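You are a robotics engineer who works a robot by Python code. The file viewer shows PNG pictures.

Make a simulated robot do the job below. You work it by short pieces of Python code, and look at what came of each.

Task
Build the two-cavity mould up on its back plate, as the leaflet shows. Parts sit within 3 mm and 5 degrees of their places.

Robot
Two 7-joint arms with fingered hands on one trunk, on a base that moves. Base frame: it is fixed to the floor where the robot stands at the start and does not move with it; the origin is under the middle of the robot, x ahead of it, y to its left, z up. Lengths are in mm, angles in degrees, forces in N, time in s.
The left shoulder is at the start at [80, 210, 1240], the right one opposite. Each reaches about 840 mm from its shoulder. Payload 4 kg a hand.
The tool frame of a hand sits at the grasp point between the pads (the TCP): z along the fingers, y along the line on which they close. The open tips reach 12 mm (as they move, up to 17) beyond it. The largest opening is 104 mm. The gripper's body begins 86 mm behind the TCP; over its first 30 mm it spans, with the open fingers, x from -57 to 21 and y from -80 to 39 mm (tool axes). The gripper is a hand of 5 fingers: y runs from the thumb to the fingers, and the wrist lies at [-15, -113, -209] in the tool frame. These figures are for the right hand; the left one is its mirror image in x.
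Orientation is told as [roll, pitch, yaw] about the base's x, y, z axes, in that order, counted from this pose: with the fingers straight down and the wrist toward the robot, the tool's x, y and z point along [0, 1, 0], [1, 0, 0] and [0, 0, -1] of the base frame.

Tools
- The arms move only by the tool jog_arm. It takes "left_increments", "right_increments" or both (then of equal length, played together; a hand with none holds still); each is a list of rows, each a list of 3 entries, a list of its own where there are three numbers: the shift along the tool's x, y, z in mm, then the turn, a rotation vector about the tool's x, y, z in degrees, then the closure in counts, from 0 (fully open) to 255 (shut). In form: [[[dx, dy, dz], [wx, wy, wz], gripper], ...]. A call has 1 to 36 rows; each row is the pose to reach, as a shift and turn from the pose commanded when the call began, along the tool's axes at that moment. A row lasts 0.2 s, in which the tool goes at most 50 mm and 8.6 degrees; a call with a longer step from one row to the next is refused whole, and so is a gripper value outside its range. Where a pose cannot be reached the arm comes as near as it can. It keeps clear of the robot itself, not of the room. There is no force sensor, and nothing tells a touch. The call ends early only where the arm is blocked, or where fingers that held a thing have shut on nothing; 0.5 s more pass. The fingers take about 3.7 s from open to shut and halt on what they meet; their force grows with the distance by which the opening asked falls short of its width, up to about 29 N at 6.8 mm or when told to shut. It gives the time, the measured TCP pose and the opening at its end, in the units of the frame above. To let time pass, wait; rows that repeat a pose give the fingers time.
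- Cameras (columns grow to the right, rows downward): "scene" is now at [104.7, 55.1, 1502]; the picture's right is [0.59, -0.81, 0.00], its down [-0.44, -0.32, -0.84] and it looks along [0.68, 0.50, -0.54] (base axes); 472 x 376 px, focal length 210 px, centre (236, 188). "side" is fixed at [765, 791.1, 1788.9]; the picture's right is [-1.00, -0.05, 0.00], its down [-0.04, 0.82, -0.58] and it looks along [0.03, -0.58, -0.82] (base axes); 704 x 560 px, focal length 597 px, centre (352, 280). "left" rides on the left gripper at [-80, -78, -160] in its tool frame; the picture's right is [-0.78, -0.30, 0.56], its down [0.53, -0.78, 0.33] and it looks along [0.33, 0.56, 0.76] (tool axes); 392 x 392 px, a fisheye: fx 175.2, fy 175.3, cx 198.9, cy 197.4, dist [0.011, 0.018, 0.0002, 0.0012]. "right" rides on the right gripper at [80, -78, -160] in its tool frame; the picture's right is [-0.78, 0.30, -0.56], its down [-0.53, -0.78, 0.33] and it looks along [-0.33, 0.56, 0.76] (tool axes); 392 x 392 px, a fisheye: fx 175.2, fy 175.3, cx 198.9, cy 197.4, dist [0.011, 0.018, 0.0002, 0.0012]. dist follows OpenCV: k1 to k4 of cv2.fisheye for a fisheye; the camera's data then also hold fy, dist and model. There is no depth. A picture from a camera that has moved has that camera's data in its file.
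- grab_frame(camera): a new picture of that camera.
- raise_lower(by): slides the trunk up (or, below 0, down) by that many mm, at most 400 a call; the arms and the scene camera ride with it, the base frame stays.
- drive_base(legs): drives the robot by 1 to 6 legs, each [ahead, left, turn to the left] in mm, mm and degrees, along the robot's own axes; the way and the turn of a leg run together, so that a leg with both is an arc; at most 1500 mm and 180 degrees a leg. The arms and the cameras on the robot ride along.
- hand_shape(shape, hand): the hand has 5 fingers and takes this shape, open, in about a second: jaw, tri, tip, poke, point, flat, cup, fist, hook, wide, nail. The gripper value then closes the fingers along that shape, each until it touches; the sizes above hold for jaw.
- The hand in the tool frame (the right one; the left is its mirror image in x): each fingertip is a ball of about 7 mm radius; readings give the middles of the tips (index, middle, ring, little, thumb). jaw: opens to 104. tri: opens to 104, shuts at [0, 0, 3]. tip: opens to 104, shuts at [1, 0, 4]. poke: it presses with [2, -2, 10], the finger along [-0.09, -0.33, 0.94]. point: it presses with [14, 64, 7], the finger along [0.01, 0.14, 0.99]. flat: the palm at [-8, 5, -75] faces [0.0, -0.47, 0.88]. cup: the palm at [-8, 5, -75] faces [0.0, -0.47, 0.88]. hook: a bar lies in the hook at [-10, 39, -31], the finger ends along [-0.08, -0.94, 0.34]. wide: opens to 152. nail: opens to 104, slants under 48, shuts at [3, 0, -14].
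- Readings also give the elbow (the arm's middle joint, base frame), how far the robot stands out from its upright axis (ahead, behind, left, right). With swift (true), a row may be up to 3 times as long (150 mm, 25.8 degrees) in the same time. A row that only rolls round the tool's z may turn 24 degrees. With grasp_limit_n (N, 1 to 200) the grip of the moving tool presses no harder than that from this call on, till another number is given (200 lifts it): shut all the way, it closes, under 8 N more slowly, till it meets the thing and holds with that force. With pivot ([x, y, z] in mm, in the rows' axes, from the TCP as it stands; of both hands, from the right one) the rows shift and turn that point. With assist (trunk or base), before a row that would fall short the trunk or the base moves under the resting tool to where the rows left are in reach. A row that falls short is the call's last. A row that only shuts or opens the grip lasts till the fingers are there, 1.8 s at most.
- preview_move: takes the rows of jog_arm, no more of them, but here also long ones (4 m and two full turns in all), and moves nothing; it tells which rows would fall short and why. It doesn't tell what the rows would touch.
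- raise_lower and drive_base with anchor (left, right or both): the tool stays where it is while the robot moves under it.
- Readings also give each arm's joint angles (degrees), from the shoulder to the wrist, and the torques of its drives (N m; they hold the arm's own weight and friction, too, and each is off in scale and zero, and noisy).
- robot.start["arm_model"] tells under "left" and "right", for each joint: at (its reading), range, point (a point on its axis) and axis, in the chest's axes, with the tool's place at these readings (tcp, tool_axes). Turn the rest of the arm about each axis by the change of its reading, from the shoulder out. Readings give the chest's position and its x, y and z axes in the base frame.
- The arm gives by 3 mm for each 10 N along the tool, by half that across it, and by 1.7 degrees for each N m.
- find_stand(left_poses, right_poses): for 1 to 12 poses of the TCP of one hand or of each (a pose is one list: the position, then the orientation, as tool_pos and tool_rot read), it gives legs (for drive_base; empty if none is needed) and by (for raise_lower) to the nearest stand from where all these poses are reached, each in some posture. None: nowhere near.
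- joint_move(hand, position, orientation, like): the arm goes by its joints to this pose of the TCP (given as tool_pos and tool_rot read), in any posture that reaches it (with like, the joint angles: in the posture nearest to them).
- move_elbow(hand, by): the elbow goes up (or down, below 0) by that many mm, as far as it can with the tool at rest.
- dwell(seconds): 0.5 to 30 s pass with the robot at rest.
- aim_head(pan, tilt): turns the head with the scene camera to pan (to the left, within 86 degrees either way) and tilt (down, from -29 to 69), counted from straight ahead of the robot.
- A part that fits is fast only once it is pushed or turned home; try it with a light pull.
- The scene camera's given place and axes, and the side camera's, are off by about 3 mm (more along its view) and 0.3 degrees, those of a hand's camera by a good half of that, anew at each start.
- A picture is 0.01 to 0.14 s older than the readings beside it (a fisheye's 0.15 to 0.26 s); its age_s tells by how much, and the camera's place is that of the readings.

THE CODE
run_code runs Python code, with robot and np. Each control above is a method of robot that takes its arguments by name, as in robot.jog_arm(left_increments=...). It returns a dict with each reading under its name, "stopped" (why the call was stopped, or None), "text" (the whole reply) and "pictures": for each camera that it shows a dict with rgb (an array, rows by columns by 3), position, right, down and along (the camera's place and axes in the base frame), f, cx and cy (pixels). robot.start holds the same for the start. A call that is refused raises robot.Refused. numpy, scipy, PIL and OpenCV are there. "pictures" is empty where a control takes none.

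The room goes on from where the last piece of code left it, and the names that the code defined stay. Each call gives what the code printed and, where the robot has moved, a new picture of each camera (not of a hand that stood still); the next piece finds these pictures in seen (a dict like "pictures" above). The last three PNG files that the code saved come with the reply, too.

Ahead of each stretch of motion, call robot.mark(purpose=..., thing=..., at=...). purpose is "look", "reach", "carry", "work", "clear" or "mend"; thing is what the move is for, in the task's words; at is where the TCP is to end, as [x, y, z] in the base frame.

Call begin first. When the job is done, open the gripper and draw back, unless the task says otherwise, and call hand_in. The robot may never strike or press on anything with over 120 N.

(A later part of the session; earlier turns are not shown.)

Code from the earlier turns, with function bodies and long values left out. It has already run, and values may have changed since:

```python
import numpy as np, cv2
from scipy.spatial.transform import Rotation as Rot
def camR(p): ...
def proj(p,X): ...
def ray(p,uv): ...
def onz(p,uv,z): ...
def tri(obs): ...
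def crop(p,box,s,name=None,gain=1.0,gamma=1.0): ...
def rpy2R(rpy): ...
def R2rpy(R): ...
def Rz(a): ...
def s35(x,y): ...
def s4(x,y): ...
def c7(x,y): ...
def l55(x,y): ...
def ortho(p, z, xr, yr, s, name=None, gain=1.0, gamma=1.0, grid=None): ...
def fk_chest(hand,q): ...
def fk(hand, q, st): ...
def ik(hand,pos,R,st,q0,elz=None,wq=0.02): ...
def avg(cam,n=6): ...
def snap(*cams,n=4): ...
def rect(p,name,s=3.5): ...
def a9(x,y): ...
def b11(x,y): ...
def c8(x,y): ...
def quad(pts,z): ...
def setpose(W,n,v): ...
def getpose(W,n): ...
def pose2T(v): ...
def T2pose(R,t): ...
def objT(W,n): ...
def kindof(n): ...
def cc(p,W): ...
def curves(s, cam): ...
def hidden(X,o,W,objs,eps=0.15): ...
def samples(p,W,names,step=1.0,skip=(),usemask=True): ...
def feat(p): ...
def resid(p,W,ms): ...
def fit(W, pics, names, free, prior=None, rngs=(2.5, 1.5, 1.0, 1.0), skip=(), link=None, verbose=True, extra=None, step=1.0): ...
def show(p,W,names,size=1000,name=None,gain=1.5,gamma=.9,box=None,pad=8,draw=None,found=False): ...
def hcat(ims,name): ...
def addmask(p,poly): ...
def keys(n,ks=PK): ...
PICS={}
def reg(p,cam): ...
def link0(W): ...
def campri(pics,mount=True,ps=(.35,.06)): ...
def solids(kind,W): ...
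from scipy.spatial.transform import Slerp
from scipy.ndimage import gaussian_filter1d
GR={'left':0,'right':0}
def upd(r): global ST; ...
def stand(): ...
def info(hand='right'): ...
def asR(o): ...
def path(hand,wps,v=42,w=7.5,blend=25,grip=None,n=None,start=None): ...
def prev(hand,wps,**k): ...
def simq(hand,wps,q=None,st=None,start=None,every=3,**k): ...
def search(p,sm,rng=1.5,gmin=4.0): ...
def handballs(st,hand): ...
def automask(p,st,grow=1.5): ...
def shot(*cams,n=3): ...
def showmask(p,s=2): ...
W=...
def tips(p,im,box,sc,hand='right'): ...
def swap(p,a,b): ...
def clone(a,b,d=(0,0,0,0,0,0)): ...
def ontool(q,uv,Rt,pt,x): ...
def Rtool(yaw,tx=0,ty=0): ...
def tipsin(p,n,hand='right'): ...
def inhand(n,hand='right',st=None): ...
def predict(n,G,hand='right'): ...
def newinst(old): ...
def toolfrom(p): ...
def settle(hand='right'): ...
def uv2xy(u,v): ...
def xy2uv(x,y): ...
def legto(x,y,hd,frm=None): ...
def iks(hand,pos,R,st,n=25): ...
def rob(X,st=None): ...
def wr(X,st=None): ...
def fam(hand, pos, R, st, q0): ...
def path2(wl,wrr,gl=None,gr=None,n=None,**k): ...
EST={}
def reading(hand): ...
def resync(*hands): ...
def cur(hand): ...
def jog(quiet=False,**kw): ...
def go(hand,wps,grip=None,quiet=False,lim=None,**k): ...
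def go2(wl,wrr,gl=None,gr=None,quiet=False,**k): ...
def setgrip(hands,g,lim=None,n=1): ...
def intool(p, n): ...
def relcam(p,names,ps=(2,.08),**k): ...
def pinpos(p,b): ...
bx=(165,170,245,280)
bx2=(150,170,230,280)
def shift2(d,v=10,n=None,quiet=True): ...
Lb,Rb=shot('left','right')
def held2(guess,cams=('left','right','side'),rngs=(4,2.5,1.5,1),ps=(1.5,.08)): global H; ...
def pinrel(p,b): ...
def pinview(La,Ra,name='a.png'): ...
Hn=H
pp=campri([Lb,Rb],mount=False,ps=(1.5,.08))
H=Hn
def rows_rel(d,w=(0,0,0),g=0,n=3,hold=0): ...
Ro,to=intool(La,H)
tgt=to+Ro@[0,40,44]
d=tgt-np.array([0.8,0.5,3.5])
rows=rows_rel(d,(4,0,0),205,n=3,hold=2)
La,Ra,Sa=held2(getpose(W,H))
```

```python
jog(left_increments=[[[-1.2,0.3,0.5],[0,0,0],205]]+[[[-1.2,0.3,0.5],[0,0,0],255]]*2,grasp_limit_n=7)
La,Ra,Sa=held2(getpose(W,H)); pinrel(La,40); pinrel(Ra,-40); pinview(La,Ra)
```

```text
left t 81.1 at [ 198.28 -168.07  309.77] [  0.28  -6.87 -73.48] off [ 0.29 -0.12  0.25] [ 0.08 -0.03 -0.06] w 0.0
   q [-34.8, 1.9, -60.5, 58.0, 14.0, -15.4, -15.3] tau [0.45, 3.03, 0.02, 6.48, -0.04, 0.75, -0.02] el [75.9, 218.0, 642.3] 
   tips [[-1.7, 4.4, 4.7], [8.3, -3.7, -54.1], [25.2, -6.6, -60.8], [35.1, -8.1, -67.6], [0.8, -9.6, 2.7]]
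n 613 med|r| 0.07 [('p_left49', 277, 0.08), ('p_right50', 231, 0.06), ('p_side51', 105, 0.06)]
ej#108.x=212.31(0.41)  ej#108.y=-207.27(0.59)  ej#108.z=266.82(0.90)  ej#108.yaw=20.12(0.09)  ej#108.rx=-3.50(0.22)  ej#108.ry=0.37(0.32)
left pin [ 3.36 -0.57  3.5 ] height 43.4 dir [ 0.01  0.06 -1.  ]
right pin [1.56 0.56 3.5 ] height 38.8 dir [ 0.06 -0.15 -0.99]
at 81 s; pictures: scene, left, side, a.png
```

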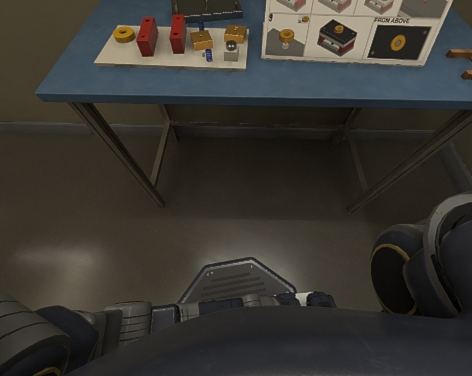

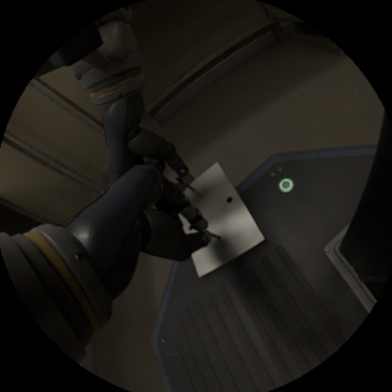

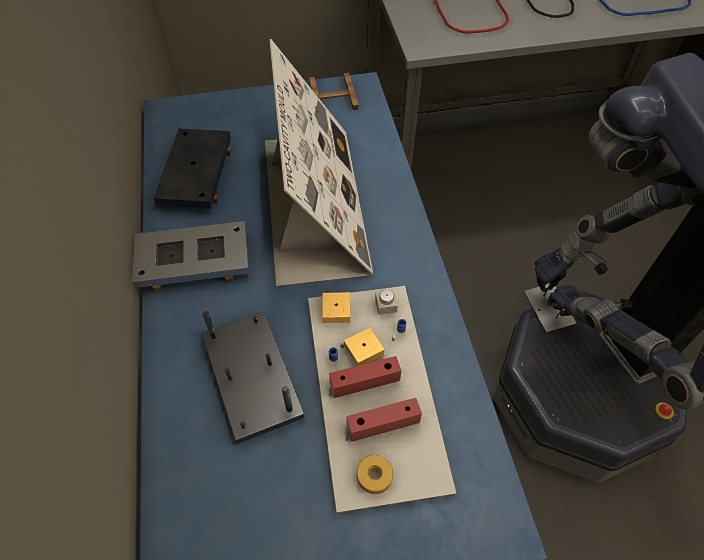

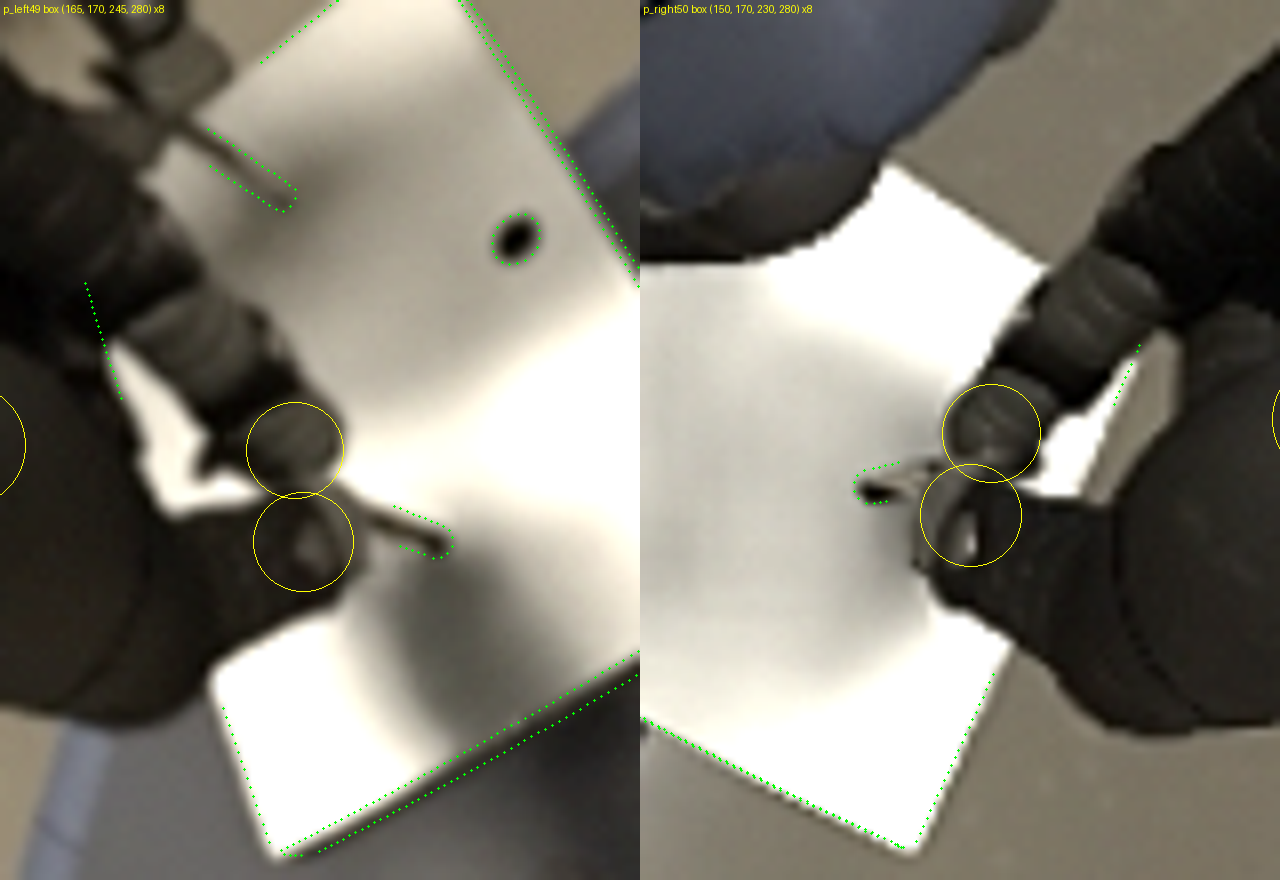

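```python
pl,Rl=cur('left'); pr_,Rr_=cur('right')
go2([(pl+[0,0,9],Rl)],[(pr_+[0,0,4],Rr_)],v=4)
La,Ra,Sa=held2(getpose(W,H)+[0,0,6.5,0,3.3,0]); pinrel(La,40); pinrel(Ra,-40); pinview(La,Ra)
```

```text
left t 82.4 at [ 197.3  -167.47  318.27] [  0.28  -6.83 -73.5 ] off [-0.81  0.53 -0.35] [ 0.09 -0.   -0.06] w 0.0
   q [-33.2, 0.2, -59.5, 60.6, 14.6, -17.6, -18.6] tau [1.04, 3.56, -0.25, 7.4, 0.09, 1.15, -0.06] el [66.2, 216.6, 641.6] 
   tips [[-2.2, 2.0, 4.2], [8.3, -3.7, -54.1], [25.3, -5.9, -61.9], [36.2, -6.8, -66.8], [-1.0, -8.5, 3.0]]
right t 82.4 at [ 226.19 -245.19  315.54] [-0.11  9.07 21.65] off [-0.41 -0.77 -0.23] [-0.1   0.02  0.02] w 3.8
   q [12.2, -56.0, 17.4, 81.9, 93.6, -21.1, -103.2] tau [-0.37, -7.26, 0.94, 2.75, 0.25, -0.45, 0.05] el [-0.8, -232.2, 786.6] 
   tips [[0.6, 7.8, 4.0], [-7.9, -1.8, -58.8], [-25.3, -6.0, -64.8], [-37.8, -5.9, -71.2], [0.4, -6.0, 1.5]]
n 605 med|r| 0.07 [('p_left52', 261, 0.08), ('p_right53', 223, 0.07), ('p_side54', 121, 0.07)]
ej#109.x=215.60(0.39)  ej#109.y=-209.27(0.59)  ej#109.z=269.08(0.89)  ej#109.yaw=17.04(0.09)  ej#109.rx=-5.83(0.22)  ej#109.ry=0.10(0.32)
left pin [ 8.2  -0.17  3.5 ] height 51.3 dir [ 0.    0.02 -1.  ]
right pin [1.6  0.45 3.5 ] height 39.1 dir [ 0.1  -0.15 -0.98]
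at 82 s; pictures: scene, right, left, side, a.png
```

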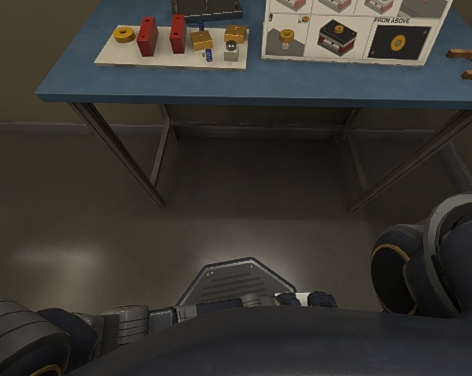

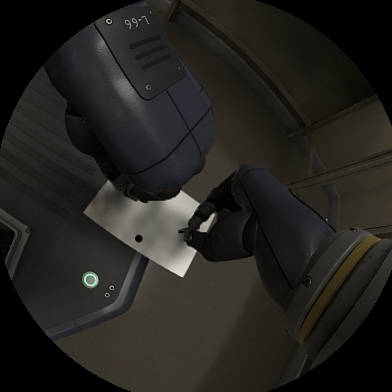

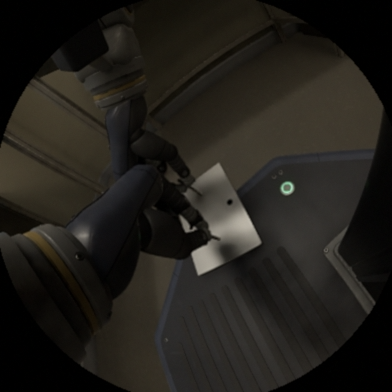

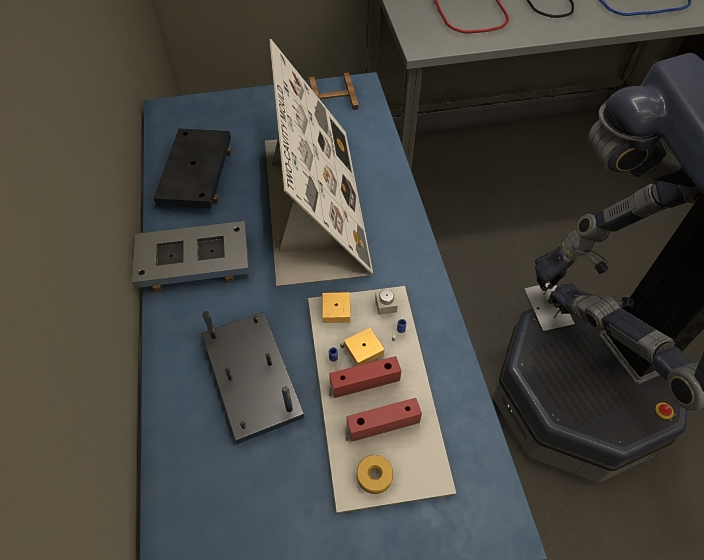

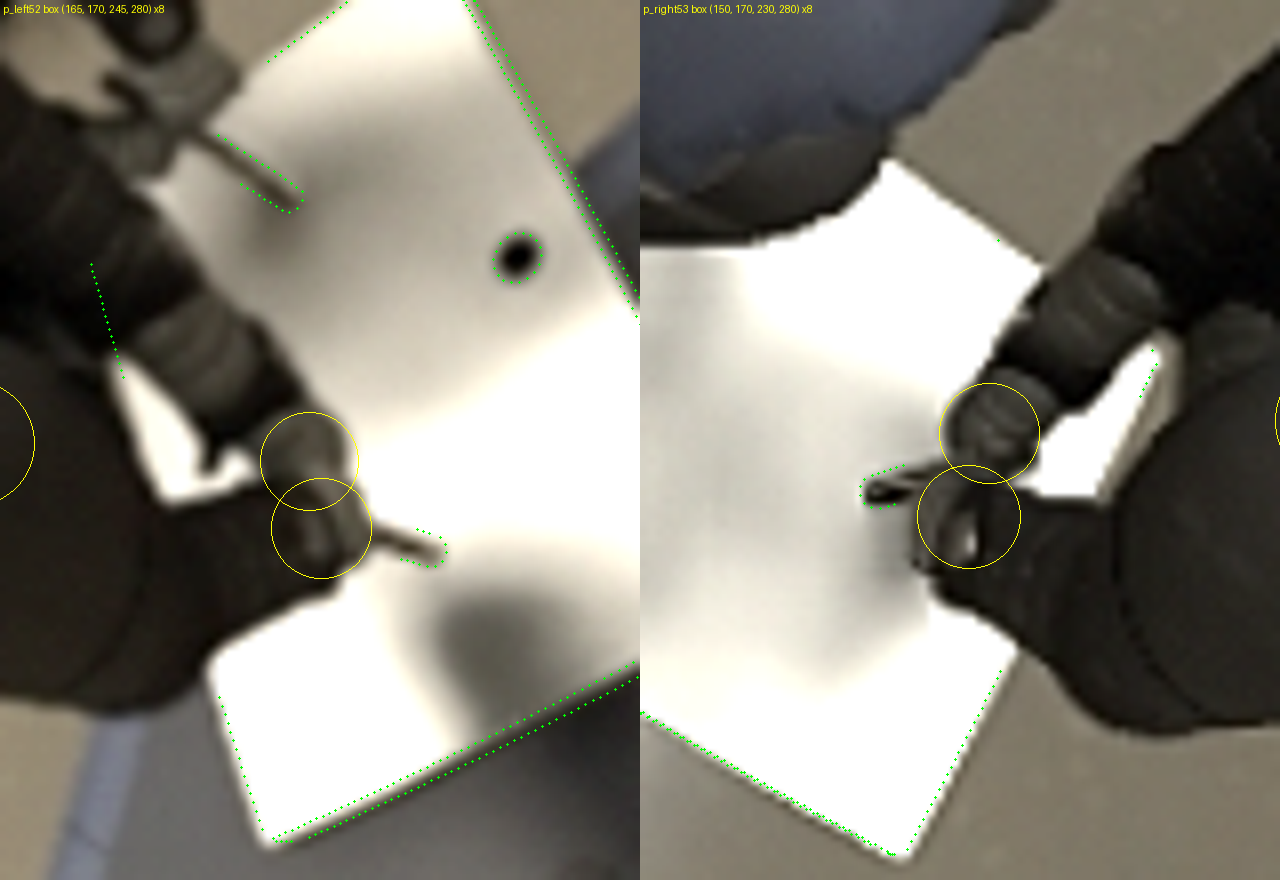

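```python
pl,Rl=cur('left'); pr_,Rr_=cur('right'); Rp,tp=objT(W,H)
go2([(pl+[0,0,25],Rl)],[(pr_+[0,0,-11.5]+Rp@[0,-4,0],Rr_)],gl=200,v=6,quiet=True)
setgrip('right',205)
pl,Rl=cur('left'); pr_,Rr_=cur('right'); yp=W[H+'.yaw']
wl=[(wr([130,-60,390]),Rtool(yp-60,0)),(wr([200,20,390]),Rtool(yp,20)),(wr([120,-30,350]),Rtool(yp+90,55))]
wrr=[(pr_+[0,0,40],Rr_),(wr([90,-350,360]),Rtool(yp-20,20)),(wr([60,-380,330]),Rtool(yp-90,55))]
kw=path2(wl,wrr,150,150,blend=40); print(len(kw['left_increments']),robot.preview_move(**kw)['text'])
simq('left',wl); simq('right',wrr)
```

```text
left t 83.9 at [ 197.4  -168.87  343.14] [  0.29  -6.8  -73.55] off [-0.38 -1.09 -0.34] [ 0.08 -0.   -0.08] w 22.2
right t 83.9 at [ 228.09 -249.21  304.54] [-0.    9.08 21.55] off [ 0.49 -0.69 -0.05] [ 0.03  0.06 -0.11] w 3.8
right t 85.4 at [ 228.54 -247.89  305.17] [-0.    9.11 21.61] off [0.75 0.91 0.6 ] [0.01 0.06 0.  ] w 21.0
   q [12.5, -54.1, 18.4, 79.1, 94.7, -22.2, -105.5] tau [-0.54, -6.92, 0.83, 2.29, 0.15, -0.26, 0.05] el [7.7, -228.0, 779.9] 
   tips [[0.4, 17.6, 4.1], [-8.6, -4.0, -47.9], [-24.9, -6.9, -57.4], [-36.8, -9.4, -61.9], [0.7, -18.5, 3.3]]
Traceback (most recent call last):
  File "code48", line 8, in <module>
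    kw=path2(wl,wrr,150,150,blend=40); print(len(kw['left_increments']),robot.preview_move(**kw)['text'])
                                                                        ~~~~~~~~~~~~~~~~~~^^^^^^
Refused: the rows must be a list of 1 to 36 entries
at 85 s; pictures: scene, right, left, side
```

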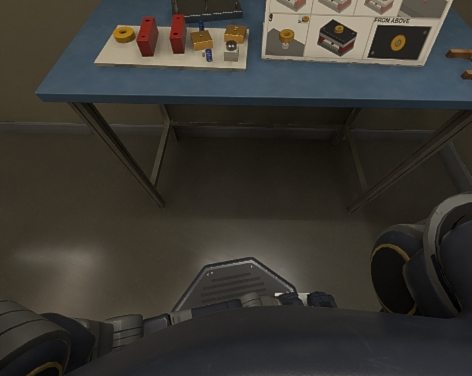

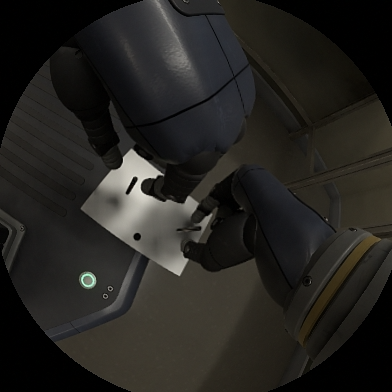

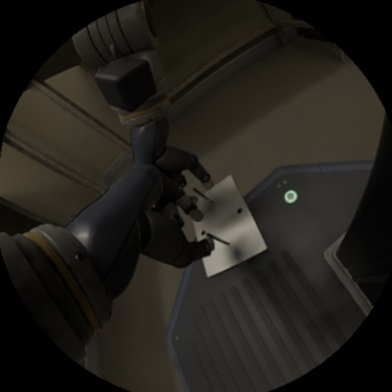

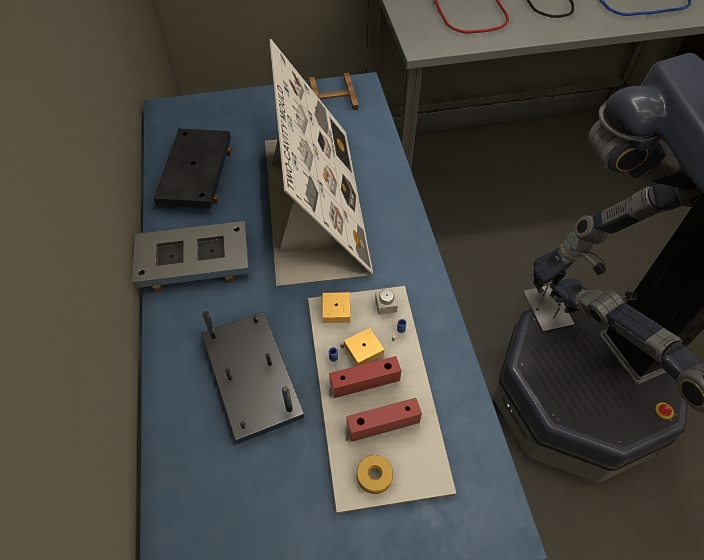

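```python
def path(hand,wps,v=42,w=7.5,blend=25,grip=None,n=None,start=None):
    p0,Rc=start or cur(hand); Ps=[p0]+[np.array(a[0],float) for a in wps]; Rs=Rot.from_matrix([Rc]+[asR(a[1]) for a in wps])
    seg=[max(np.linalg.norm(Ps[i+1]-Ps[i]),np.degrees((Rs[i].inv()*Rs[i+1]).magnitude())*v/w,1e-3) for i in range(len(wps))]
    s=np.r_[0,np.cumsum(seg)]; ss=np.linspace(0,s[-1],801)
    Qt=(Rs[0].inv()*Slerp(s,Rs)(np.clip(ss,0,s[-1]))).as_quat()
    Qt*=np.r_[1,np.cumprod(np.sign((Qt[1:]*Qt[:-1]).sum(1)))][:,None]
    X=np.c_[np.array([np.interp(ss,s,np.array(Ps)[:,k]) for k in range(3)]).T,Qt]
    if blend and len(wps)>1:
        Y=np.r_[2*X[0]-X[:0:-1],X,2*X[-1]-X[-2::-1]]; X=gaussian_filter1d(Y,min(blend*.5/s[-1]*800,150),axis=0)[800:1601]
    Rr_=Rot.from_quat(X[:,3:])
    d=np.maximum(np.linalg.norm(np.diff(X[:,:3],axis=0),axis=1)/v,np.degrees((Rr_[:-1].inv()*Rr_[1:]).magnitude())/w)+1e-9; c=np.r_[0,np.cumsum(d)]
    N=n or (max(1,int(np.ceil(c[-1]+1.0))) if c[-1]>.5 else 1)
    sp=np.ones(N); sp[0]=sp[-1]=.5
    tt=np.cumsum(sp)/sp.sum()*c[-1]; Q=np.array([np.interp(tt,c,X[:,k]) for k in range(7)]).T
    g=GR[hand] if grip is None else grip
    return [[(Rc.T@(q[:3]-p0)).round(3).tolist(),Rot.from_quat(q[3:]).as_rotvec(degrees=True).round(4).tolist(),int(g)] for q in Q]
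La,Ra,Sa=held2([216,-209,262.5,17,0,0],rngs=(6,4,2.5,1.5,1)); Rp,tp=objT(W,H); yp=W[H+'.yaw']; print(rob(tp))
st=(*stand()[:3],900)
for h,sg,q0 in (('left',1,[-30,0,-50,70,30,-20,130]),('right',-1,[10,-40,20,80,0,-20,90])):
    for c in (tp,wr([430,-60,330])):
        print(h,rob(c)); sols=iks(h,c+Rp@[0,sg*62,0],Rtool(yp+sg*90,55),st,n=30)
        for m,q,pts in sols[:5]: print(round(m),q.round(0),'el',rob(pts[3]).round(0),'wr',rob(pts[5]).round(0))
```

```text
n 785 med|r| 0.09 [('p_left55', 288, 0.1), ('p_right56', 345, 0.08), ('p_side57', 152, 0.09)]
ej#110.x=215.72(0.37)  ej#110.y=-209.24(0.59)  ej#110.z=261.95(0.89)  ej#110.yaw=16.29(0.08)  ej#110.rx=-0.22(0.13)  ej#110.ry=-0.01(0.16)
[  30.9  -221.73  261.95]
left [  30.9  -221.73  261.95]
22 [ 36. -44. -50.  59. -27. -32. 110.] el [-103.   96.  691.] wr [ 43. -53. 475.]
17 [ -31.   19.  -98.   59.   13.  -41. -155.] el [175. 176. 617.] wr [ 43. -53. 475.]
15 [ 46. -51. -39.  59. -29. -27.  92.] el [-97.  45. 722.] wr [ 43. -53. 475.]
9 [ 58. -57. -25.  59. -27. -22.  67.] el [-64.  -7. 752.] wr [ 43. -53. 475.]
8 [ 61. -58. -22.  59. -26. -20.  60.] el [-53. -18. 757.] wr [ 43. -53. 475.]
left [430. -60. 330.]
51 [ 22.  38. -87.  53.  62. -55. 112.] el [243. 299. 664.] wr [442. 109. 543.]
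47 [-53.  45. 100.  53. -37. -67.  58.] el [193.  27. 690.] wr [442. 109. 543.]
46 [-54.  42.  95.  53. -32. -69.  61.] el [184.  36. 678.] wr [442. 109. 543.]
45 [ -1.  21. -24.  53.  27. -70.  96.] el [170. 216. 614.] wr [442. 109. 543.]
44 [ -9.  20. -10.  53.  23. -71.  93.] el [164. 200. 612.] wr [442. 109. 543.]
right [  30.9  -221.73  261.95]
42 [ 31. -24.  48.  70.  25. -73.   9.] el [ -26. -129.  631.] wr [ -11. -386.  475.]
41 [ 28. -25.  48.  70.  26. -72.  11.] el [ -34. -131.  633.] wr [ -11. -386.  475.]
40 [ 26. -26.  48.  70.  28. -72.  12.] el [ -43. -134.  636.] wr [ -11. -385.  475.]
38 [ 68. -13.  34.  70.   6. -77.  -6.] el [  59. -127.  612.] wr [ -11. -386.  475.]
25 [ -1. -41.  40.  70.  51. -58.  30.] el [-127. -202.  683.] wr [ -11. -386.  475.]
right [430. -60. 330.]
45 [ 57.  13. -70.  69.  31. -70. 102.] el [  98. -271.  606.] wr [ 388. -224.  543.]
43 [ 45.   9. -50.  69.  25. -72.  97.] el [  94. -244.  601.] wr [ 388. -224.  543.]
42 [ 29.   7. -31.  69.  22. -73.  95.] el [  93. -228.  600.] wr [ 388. -224.  543.]
41 [ 16.   6. -16.  69.  20. -74.  93.] el [  93. -219.  600.] wr [ 388. -224.  543.]
41 [ 15.   6. -15.  69.  20. -74.  93.] el [  93. -218.  600.] wr [ 388. -224.  543.]
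at 85 s; pictures: none, as the robot has not moved
```

```python
pl,Rl=cur('left'); pr_,Rr_=cur('right')
wl=[(wr([110,-80,385]),Rtool(yp-70,-3)),(wr([200,30,390]),Rtool(yp-20,15))]
wrr=[(pr_+[0,0,45],Rr_),(wr([110,-370,370]),Rtool(yp-20,20))]
kw=path2(wl,wrr,blend=25); pv=robot.preview_move(**kw); print(pv['text'][:200]); assert 'every row is in reach' in pv['text']
jog(**kw)
upd(robot.hand_shape(shape='jaw',hand='left')); upd(robot.hand_shape(shape='jaw',hand='right')); GR.update(left=0,right=0)
wl=[(wr([170,20,370]),Rtool(yp+45,35)),(wr([70,-70,320]),Rtool(yp+90,55))]
wrr=[(wr([25,-350,300]),Rtool(yp-90,55))]
kw=path2(wl,wrr,130,130,blend=50); pv=robot.preview_move(**kw); print(len(kw['left_increments']),pv['text'])
simq('left',wl); simq('right',wrr)
```

```text
every row is in reach
left fingertips at the last pose, as now bent (base frame): [[277.0, 90.0, 382.0], [272.0, 98.0, 438.0], [271.0, 116.0, 446.0], [272.0, 127.0, 452.0], [242.0, 92.0, 392.0]]
right
left t 88.2 at [261.94  90.06 390.52] [-0.04 15.22 -3.69] off [ 1.44 -0.63  0.52] [-0.02  0.23  0.03] w 22.2
   q [8.9, -33.9, -33.5, 99.4, -17.4, -49.3, -3.9] tau [0.19, -2.04, -2.18, 6.74, 0.02, 0.63, 0.05] el [-81.3, 107.5, 704.1] 
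   tips [[0.3, 17.1, 4.1], [8.4, -2.9, -48.1], [25.0, -7.2, -56.4], [37.0, -8.3, -62.0], [0.1, -19.4, 3.0]]
right t 88.2 at [ 350.15 -309.87  369.86] [ 0.2  19.83 -3.88] off [-0.63 -0.62 -0.14] [ 0.17 -0.18 -0.24] w 21.0
   q [13.7, -38.2, 33.7, 96.6, 30.7, -49.4, -26.2] tau [-0.06, -3.79, 0.92, 3.92, -0.03, 0.39, 0.05] el [60.7, -208.8, 715.2] 
   tips [[0.4, 17.6, 4.1], [-9.2, -3.9, -47.4], [-24.9, -7.0, -55.9], [-36.8, -9.4, -61.9], [0.7, -18.5, 3.3]]
17 every row is in reach
left fingertips at the last pose, as now bent (base frame): [[183.0, -23.0, 271.0], [167.0, -28.0, 269.0], [150.0, -31.0, 271.0], [131.0, -20.0, 284.0], [196.0, -89.0, 367.0]]
right fingertips at the last pose, as now bent (base frame): [[278.0, -353.0, 254.0], [262.0, -359.0, 251.0], [248.0, -363.0, 255.0], [234.0, -381.0, 267.0], [254.0, -294.0, 347.0]]
0 [ 11. -35. -35.  99. -20. -50.  -0.] 0.0 el [-80. 101. 704.] wr [209. 107. 621.]
3 [ 24. -38. -40.  97. -27. -53.  16.] 0.0 el [-63.  61. 714.] wr [220.  98. 618.]
6 [ 35. -42. -42.  95. -32. -57.  30.] 0.0 el [-39.  26. 726.] wr [230.  96. 613.]
9 [ 45. -45. -42.  92. -34. -59.  43.] 0.0 el [-13.  -4. 740.] wr [235.  98. 604.]
12 [ 47. -51. -33.  87. -26. -50.  52.] 0.0 el [ -9. -27. 765.] wr [198.  78. 574.]
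15 [ 47. -54. -25.  79. -12. -40.  57.] 0.0 el [ -9. -37. 779.] wr [150.  48. 539.]
16 [ 47. -54. -24.  78.  -9. -38.  58.] 0.0 el [-10. -37. 780.] wr [142.  42. 533.]
0 [ 14. -37.  35.  96.  30. -51. -25.] 0.0 el [  62. -204.  711.] wr [ 315. -326.  603.]
3 [ 17. -31.  40.  89.  28. -60. -14.] 0.0 el [  87. -190.  691.] wr [ 317. -351.  583.]
6 [ 17. -25.  49.  79.  26. -68.  -5.] 0.0 el [ 117. -182.  673.] wr [ 310. -382.  559.]
9 [ 12. -18.  66.  67.  22. -75.   2.] 0.0 el [ 154. -183.  657.] wr [ 293. -417.  529.]
11 [  2. -17.  79.  60.  22. -76.   7.] 0.0 el [ 165. -195.  654.] wr [ 281. -434.  513.]
at 90 s; pictures: scene, right, left, side
```

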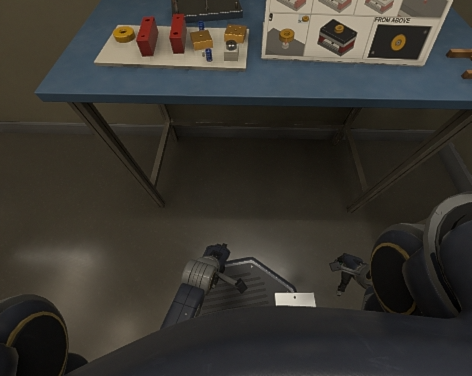

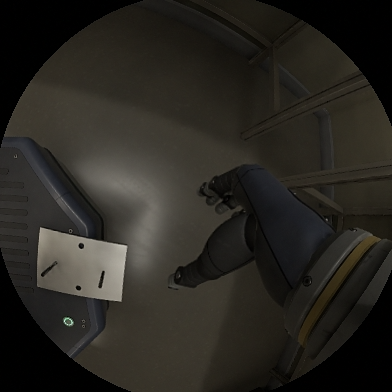

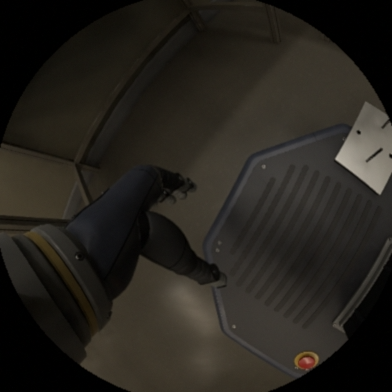

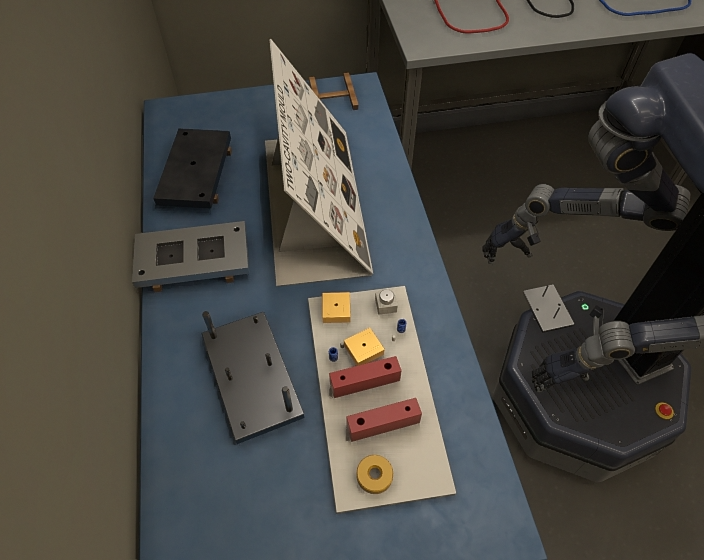

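```python
jog(**kw)
La,Ra,Sa=held2(getpose(W,H)); Rp,tp=objT(W,H)
hcat([crop(La,(0,0,392,392),2,gain=2),crop(Ra,(0,0,392,392),2,gain=2)],'a.png')
```

```text
left t 96.8 at [186.38 -56.01 320.97] [  0.3   54.89 106.67] off [ 0.42 -0.6   0.97] [0.05 0.19 0.13] w 50.4
   q [17.9, -41.6, -35.5, 77.9, -6.9, -42.1, 96.1] tau [0.07, -5.27, -2.53, 5.0, 0.27, 0.17, -0.03] el [-89.5, 62.1, 728.3] 
   tips [[-6.2, 32.9, 4.0], [11.3, 33.1, 3.0], [26.7, 33.4, -0.1], [42.4, 34.8, -12.2], [-0.3, -32.7, 2.6]]
right t 96.8 at [ 264.49 -327.71  299.92] [  0.2   55.1  -73.38] off [-0.92 -0.07 -0.08] [ 0.12 -0.08  0.16] w 51.2
   q [4.4, -14.6, 80.5, 60.4, 18.8, -77.1, 4.9] tau [-0.58, -3.38, 0.66, 3.23, 0.04, -0.37, 0.01] el [173.1, -189.7, 652.4] 
   tips [[6.3, 33.4, 4.4], [-11.3, 32.2, 4.0], [-28.0, 33.9, -0.2], [-43.2, 34.7, -12.1], [0.6, -34.1, 3.6]]
n 919 med|r| 0.11 [('p_left58', 328, 0.13), ('p_right59', 359, 0.13), ('p_side60', 232, 0.07)]
ej#111.x=215.88(0.36)  ej#111.y=-209.08(0.61)  ej#111.z=262.36(0.91)  ej#111.yaw=16.47(0.10)  ej#111.rx=-0.04(0.13)  ej#111.ry=0.04(0.13)
at 97 s; pictures: scene, right, left, side, a.png
```

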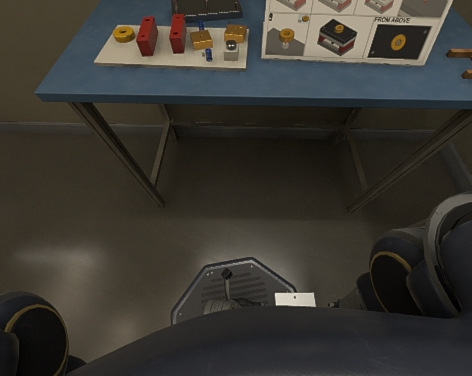

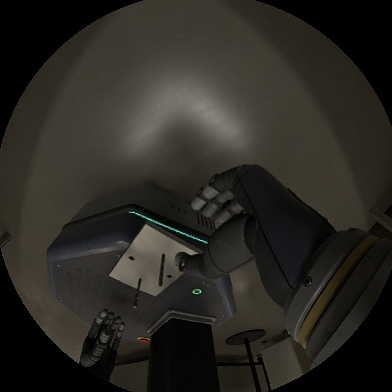

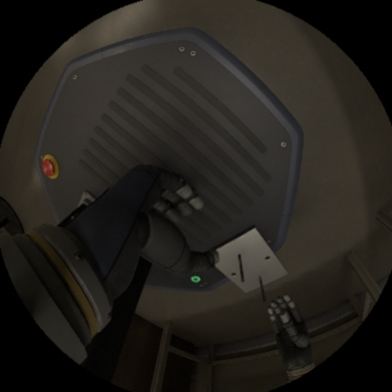

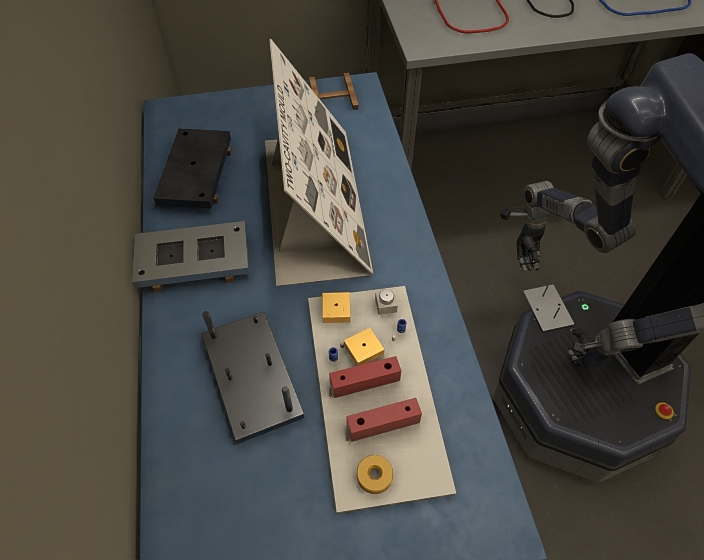

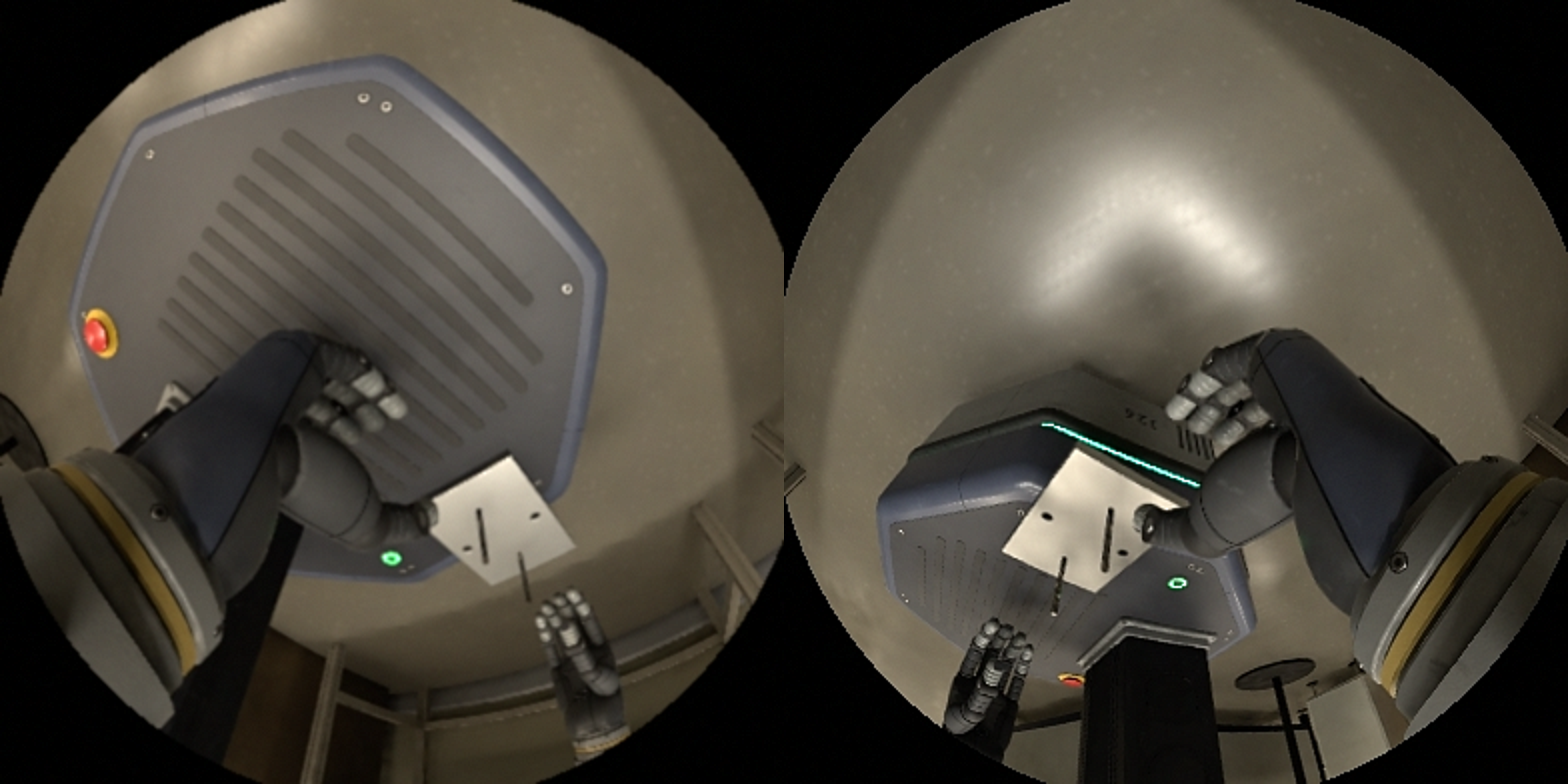

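```python
def Apose(Rp,tp,sg,Lh,t,s,h,o,tip,tau=55,lean=0):
    yaw=np.degrees(np.arctan2(Rp[1,0],Rp[0,0])); R=Rtool(yaw+sg*90,tau,lean)
    return tp+Rz(yaw)@[o,sg*(Lh-s),h-t]-R@np.array(tip,float),R
EST['left']=(intool(La,None)[0],EST['left'][1]); EST['right']=(intool(Ra,None)[0],EST['right'][1])
Rd,td=Rp.copy(),tp.copy()
wl=[Apose(Rd,td,1,74,12,-16,11,22,[0,33,4])]
wrr=[Apose(Rd,td,-1,74,12,7,32,6,[0,-33.5,3]),Apose(Rd,td,-1,74,12,7,22,6,[0,-33.5,3])]
pv=robot.preview_move(**path2(wl,wrr+[Apose(Rd,td,-1,74,12,7,10,6,[0,-33.5,3])],v=25)); print(pv['text'])
```

```text
left hand would fall short: row 4, 5 (row 4: the arm would meet the robot's body; short by 7.0 mm and 0.0 degrees; no clear posture reaches the last pose from here; it does with the base -141.0 mm ahead and 141.0 to the left and the trunk moved by -150.0; it does with the tool turned by [8.0, 9.0, -9.0] degrees about the base axes; with assist the robot looks for a place from which the rows are in reach)
left fingertips at the last pose, as now bent (base frame): [[218.0, -114.0, 260.0], [201.0, -119.0, 260.0], [185.0, -121.0, 262.0], [168.0, -114.0, 267.0], [222.0, -152.0, 314.0]]
right fingertips at the last pose, as now bent (base frame): [[257.0, -305.0, 205.0], [241.0, -310.0, 205.0], [226.0, -318.0, 207.0], [214.0, -333.0, 213.0], [241.0, -271.0, 261.0]]
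at 97 s; pictures: scene, side
```

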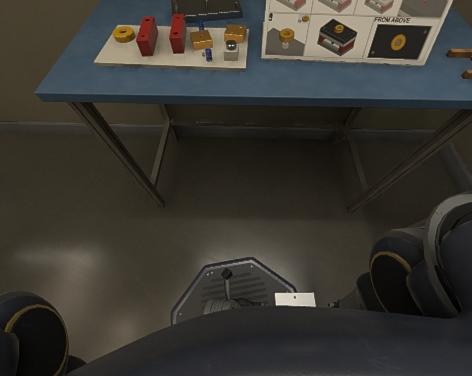

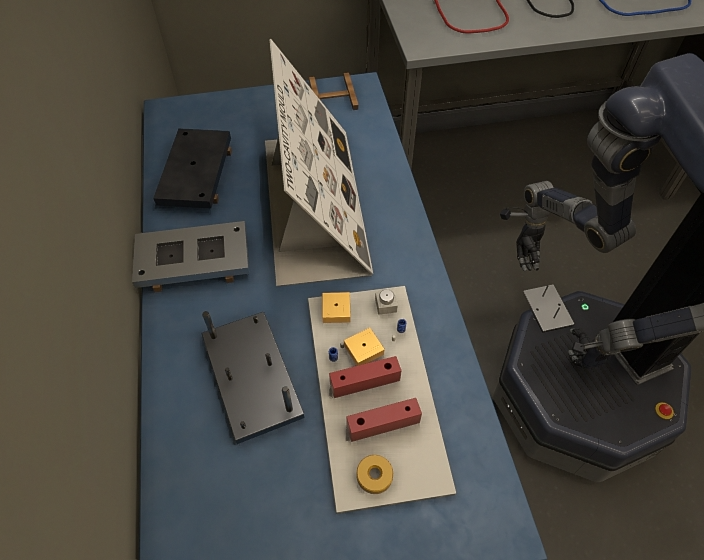

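```python
def ok(**kw): return 'every row is in reach' in robot.preview_move(**kw)['text']
for h in (13,15,17,19,21,24):
    wl=[Apose(Rd,td,1,74,12,-16,h+20,22,[0,33,4]),Apose(Rd,td,1,74,12,-14,h,22,[0,33,4])]
    o=ok(left_increments=path('left',wl+[Apose(Rd,td,1,74,12,10,h,22,[0,33,4])],v=15)); print(h,o)
    if o: break
assert o
hL=h
go2(wl,wrr,v=22)
go('right',[Apose(Rd,td,-1,74,12,6,9,3,[0,-33.5,3])],v=4)
def guessfit(ps_,cands,n):
    best=None
    for c in cands:
        setpose(W,n,c); sc=0
        for p in ps_:
            sm=samples(p,W,[n],skip=('bot','ver'),step=2); ms=search(p,sm,1.5,gmin=10); sc+=sum((s['w']*np.exp(-s['off']**2/2)).sum() for s in ms)
        if best is None or sc>best[0]: best=(sc,c)
    setpose(W,n,best[1]); return best
def tilted(a,f=-26):
    Rx=Rot.from_euler('x',a,degrees=True).as_matrix(); piv=np.array([0,f,-12.]); return T2pose(Rd@Rx,td+Rd@(piv-Rx@piv))
ps_=shot('left','right','side'); Hs=getpose(W,H); b=guessfit(ps_,[tilted(a) for a in np.arange(0,26,1.5)],H); setpose(W,H,Hs); print(b)
La,Ra,Sa=held2(b[1]); print(tipsin(La,H,'left')); print(tipsin(Ra,H))
def view2(La,Ra,name='a.png',gain=2,size=700,pad=25,names=None,draw=None): hcat([show(p,W,names or [H],size=size,gain=gain,pad=pad,draw=draw) for p in (La,Ra)],name)
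view2(La,Ra)
```

```text
13 False
15 False
17 False
19 True
left t 99.0 at [ 218.24 -132.85  296.68] [  0.14  55.04 106.57] off [ 1.78  0.61 -2.  ] [-0.06  0.06 -0.02] w 50.4
   q [27.1, -30.6, -63.4, 59.4, -16.8, -38.6, 124.6] tau [-0.09, -5.43, -2.28, 5.36, 0.26, 0.29, -0.07] el [-37.8, 79.4, 685.9] 
   tips [[-6.2, 32.9, 4.0], [11.3, 33.1, 3.0], [26.7, 33.4, -0.1], [42.4, 34.8, -12.2], [-0.3, -32.7, 2.6]]
right t 99.0 at [ 246.43 -292.07  247.02] [  0.3   55.2  -73.33] off [-0.34  0.34  0.38] [ 0.24 -0.11 -0.05] w 51.2
   q [9.1, -13.1, 75.6, 49.2, 18.4, -65.4, 2.2] tau [-0.68, -2.19, 0.59, 2.73, -0.13, -0.38, 0.06] el [179.2, -180.6, 647.1] 
   tips [[6.3, 33.4, 4.4], [-11.3, 32.2, 4.0], [-28.0, 33.9, -0.2], [-43.2, 34.7, -12.1], [0.6, -34.1, 3.6]]
right t 100.5 at [ 244.99 -294.06  235.99] [  0.18  55.53 -73.51] off [0.81 0.16 2.35] [ 0.53  0.05 -0.13] w 54.5
   q [-1.6, -13.5, 84.2, 44.0, 20.4, -62.7, 2.0] tau [0.03, -3.84, 0.19, 1.68, -0.64, 0.4, -0.05] el [179.5, -192.8, 649.0] 
   tips [[6.3, 33.4, 4.4], [-11.3, 32.2, 4.0], [-28.0, 33.9, -0.2], [-43.2, 34.7, -12.1], [0.7, -39.4, 2.7]]
(np.float64(236.75255543736432), array([ 215.97, -209.39,  263.03,   16.47,    1.46,    0.04]))
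n 734 med|r| 0.08 [('p_left64', 206, 0.08), ('p_right65', 386, 0.1), ('p_side66', 142, 0.07)]
ej#112.x=216.41(0.37)  ej#112.y=-208.46(0.65)  ej#112.z=263.77(0.90)  ej#112.yaw=16.32(0.09)  ej#112.rx=1.59(0.13)  ej#112.ry=0.42(0.12)
[[ 28.34  87.7   -0.03]
 [ 10.84  88.61   0.26]
 [ -4.57  91.33   1.64]
 [-20.32 102.16   7.07]
 [ 22.21  52.64  55.41]]
[[   9.2  -107.44  -55.04]
 [  -8.41 -107.06  -54.  ]
 [ -25.12 -111.46  -53.06]
 [ -40.37 -121.55  -46.84]
 [   3.03  -65.93    4.73]]
at 100 s; pictures: scene, right, left, side, a.png
```

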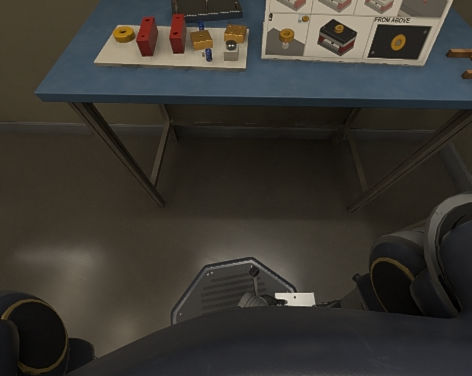

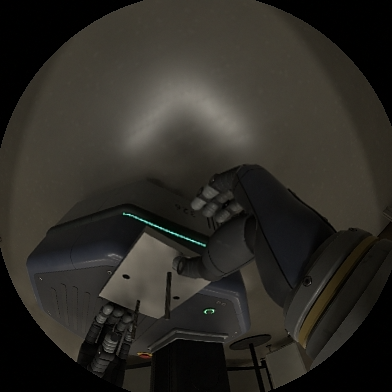

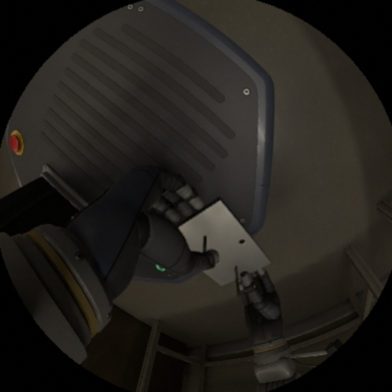

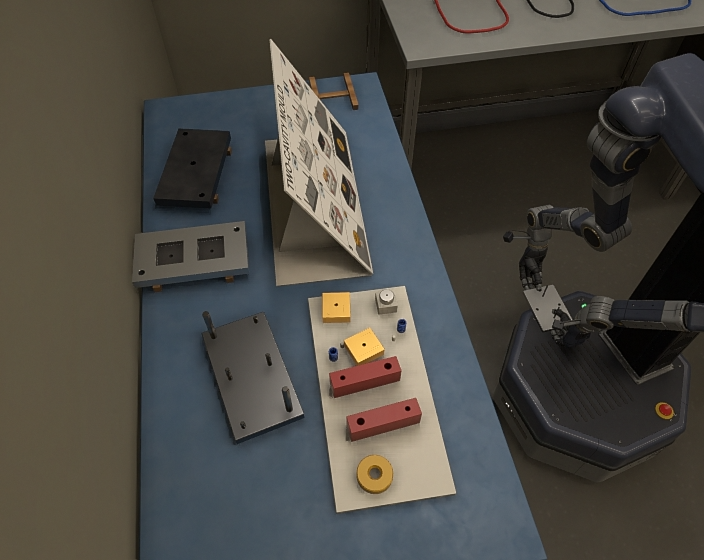

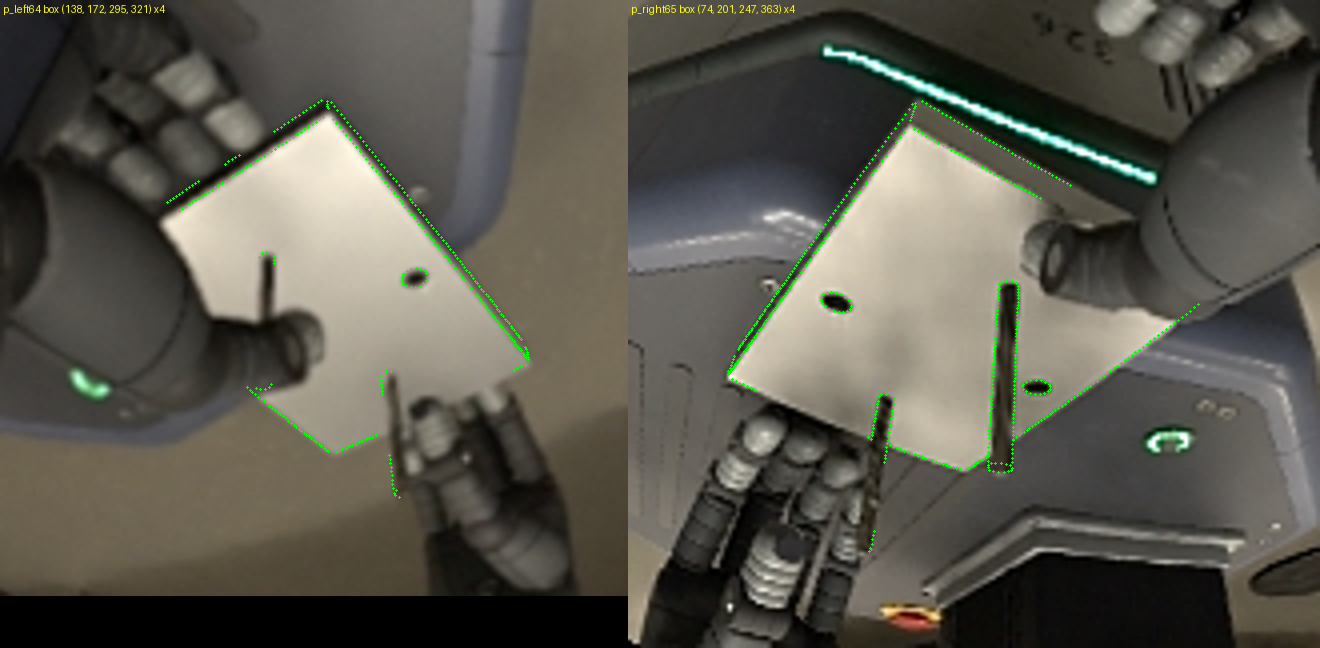

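```python
def nudge(hand,d,v=3,grip=None,lim=None,n=None):
    p,R=cur(hand); return go(hand,[(p+np.array(d,float),R)],v=v,grip=grip,lim=lim,n=n)
def refit(cands):
    ps_=shot('left','right','side',n=1); Hs=getpose(W,H); b=guessfit(ps_,cands,H); setpose(W,H,Hs)
    for p in ps_: PICS[p['id']]=None
    return held2(b[1])
nudge('right',[0,0,-5])
La,Ra,Sa=refit([tilted(a,f) for a in np.arange(0,26,1.5) for f in (-30,-45)]); print(tipsin(La,H,'left')); print(tipsin(Ra,H)); view2(La,Ra)
```

```text
right t 101.6 at [ 246.4  -295.83  233.02] [  0.18  55.91 -73.45] off [ 1.9  -1.67  3.44] [ 0.69  0.14 -0.02] w 54.9
   q [-5.8, -13.9, 86.6, 42.3, 21.8, -62.1, 2.4] tau [-0.56, -4.13, 0.26, 0.38, -0.74, 0.96, -0.08] el [183.7, -202.3, 650.6] 
   tips [[6.3, 33.4, 4.4], [-11.3, 32.2, 4.0], [-28.0, 33.9, -0.2], [-43.2, 34.7, -12.1], [0.2, -37.7, 2.5]]
n 605 med|r| 0.09 [('p_left70', 88, 0.11), ('p_right71', 412, 0.08), ('p_side72', 105, 0.18)]
ej#113.x=219.41(0.48)  ej#113.y=-209.54(0.80)  ej#113.z=279.16(1.05)  ej#113.yaw=13.47(0.11)  ej#113.rx=17.96(0.14)  ej#113.ry=5.39(0.14)
[[ 25.04  82.29 -38.46]
 [  7.55  82.48 -39.7 ]
 [ -7.97  84.81 -40.27]
 [-24.34  96.03 -39.3 ]
 [ 15.17  64.07  24.07]]
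[[  16.46 -123.61  -39.16]
 [  -1.18 -123.76  -39.53]
 [ -17.8  -128.48  -38.59]
 [ -33.27 -137.15  -30.92]
 [   4.11  -69.05    5.19]]
at 102 s; pictures: scene, right, side, a.png
```

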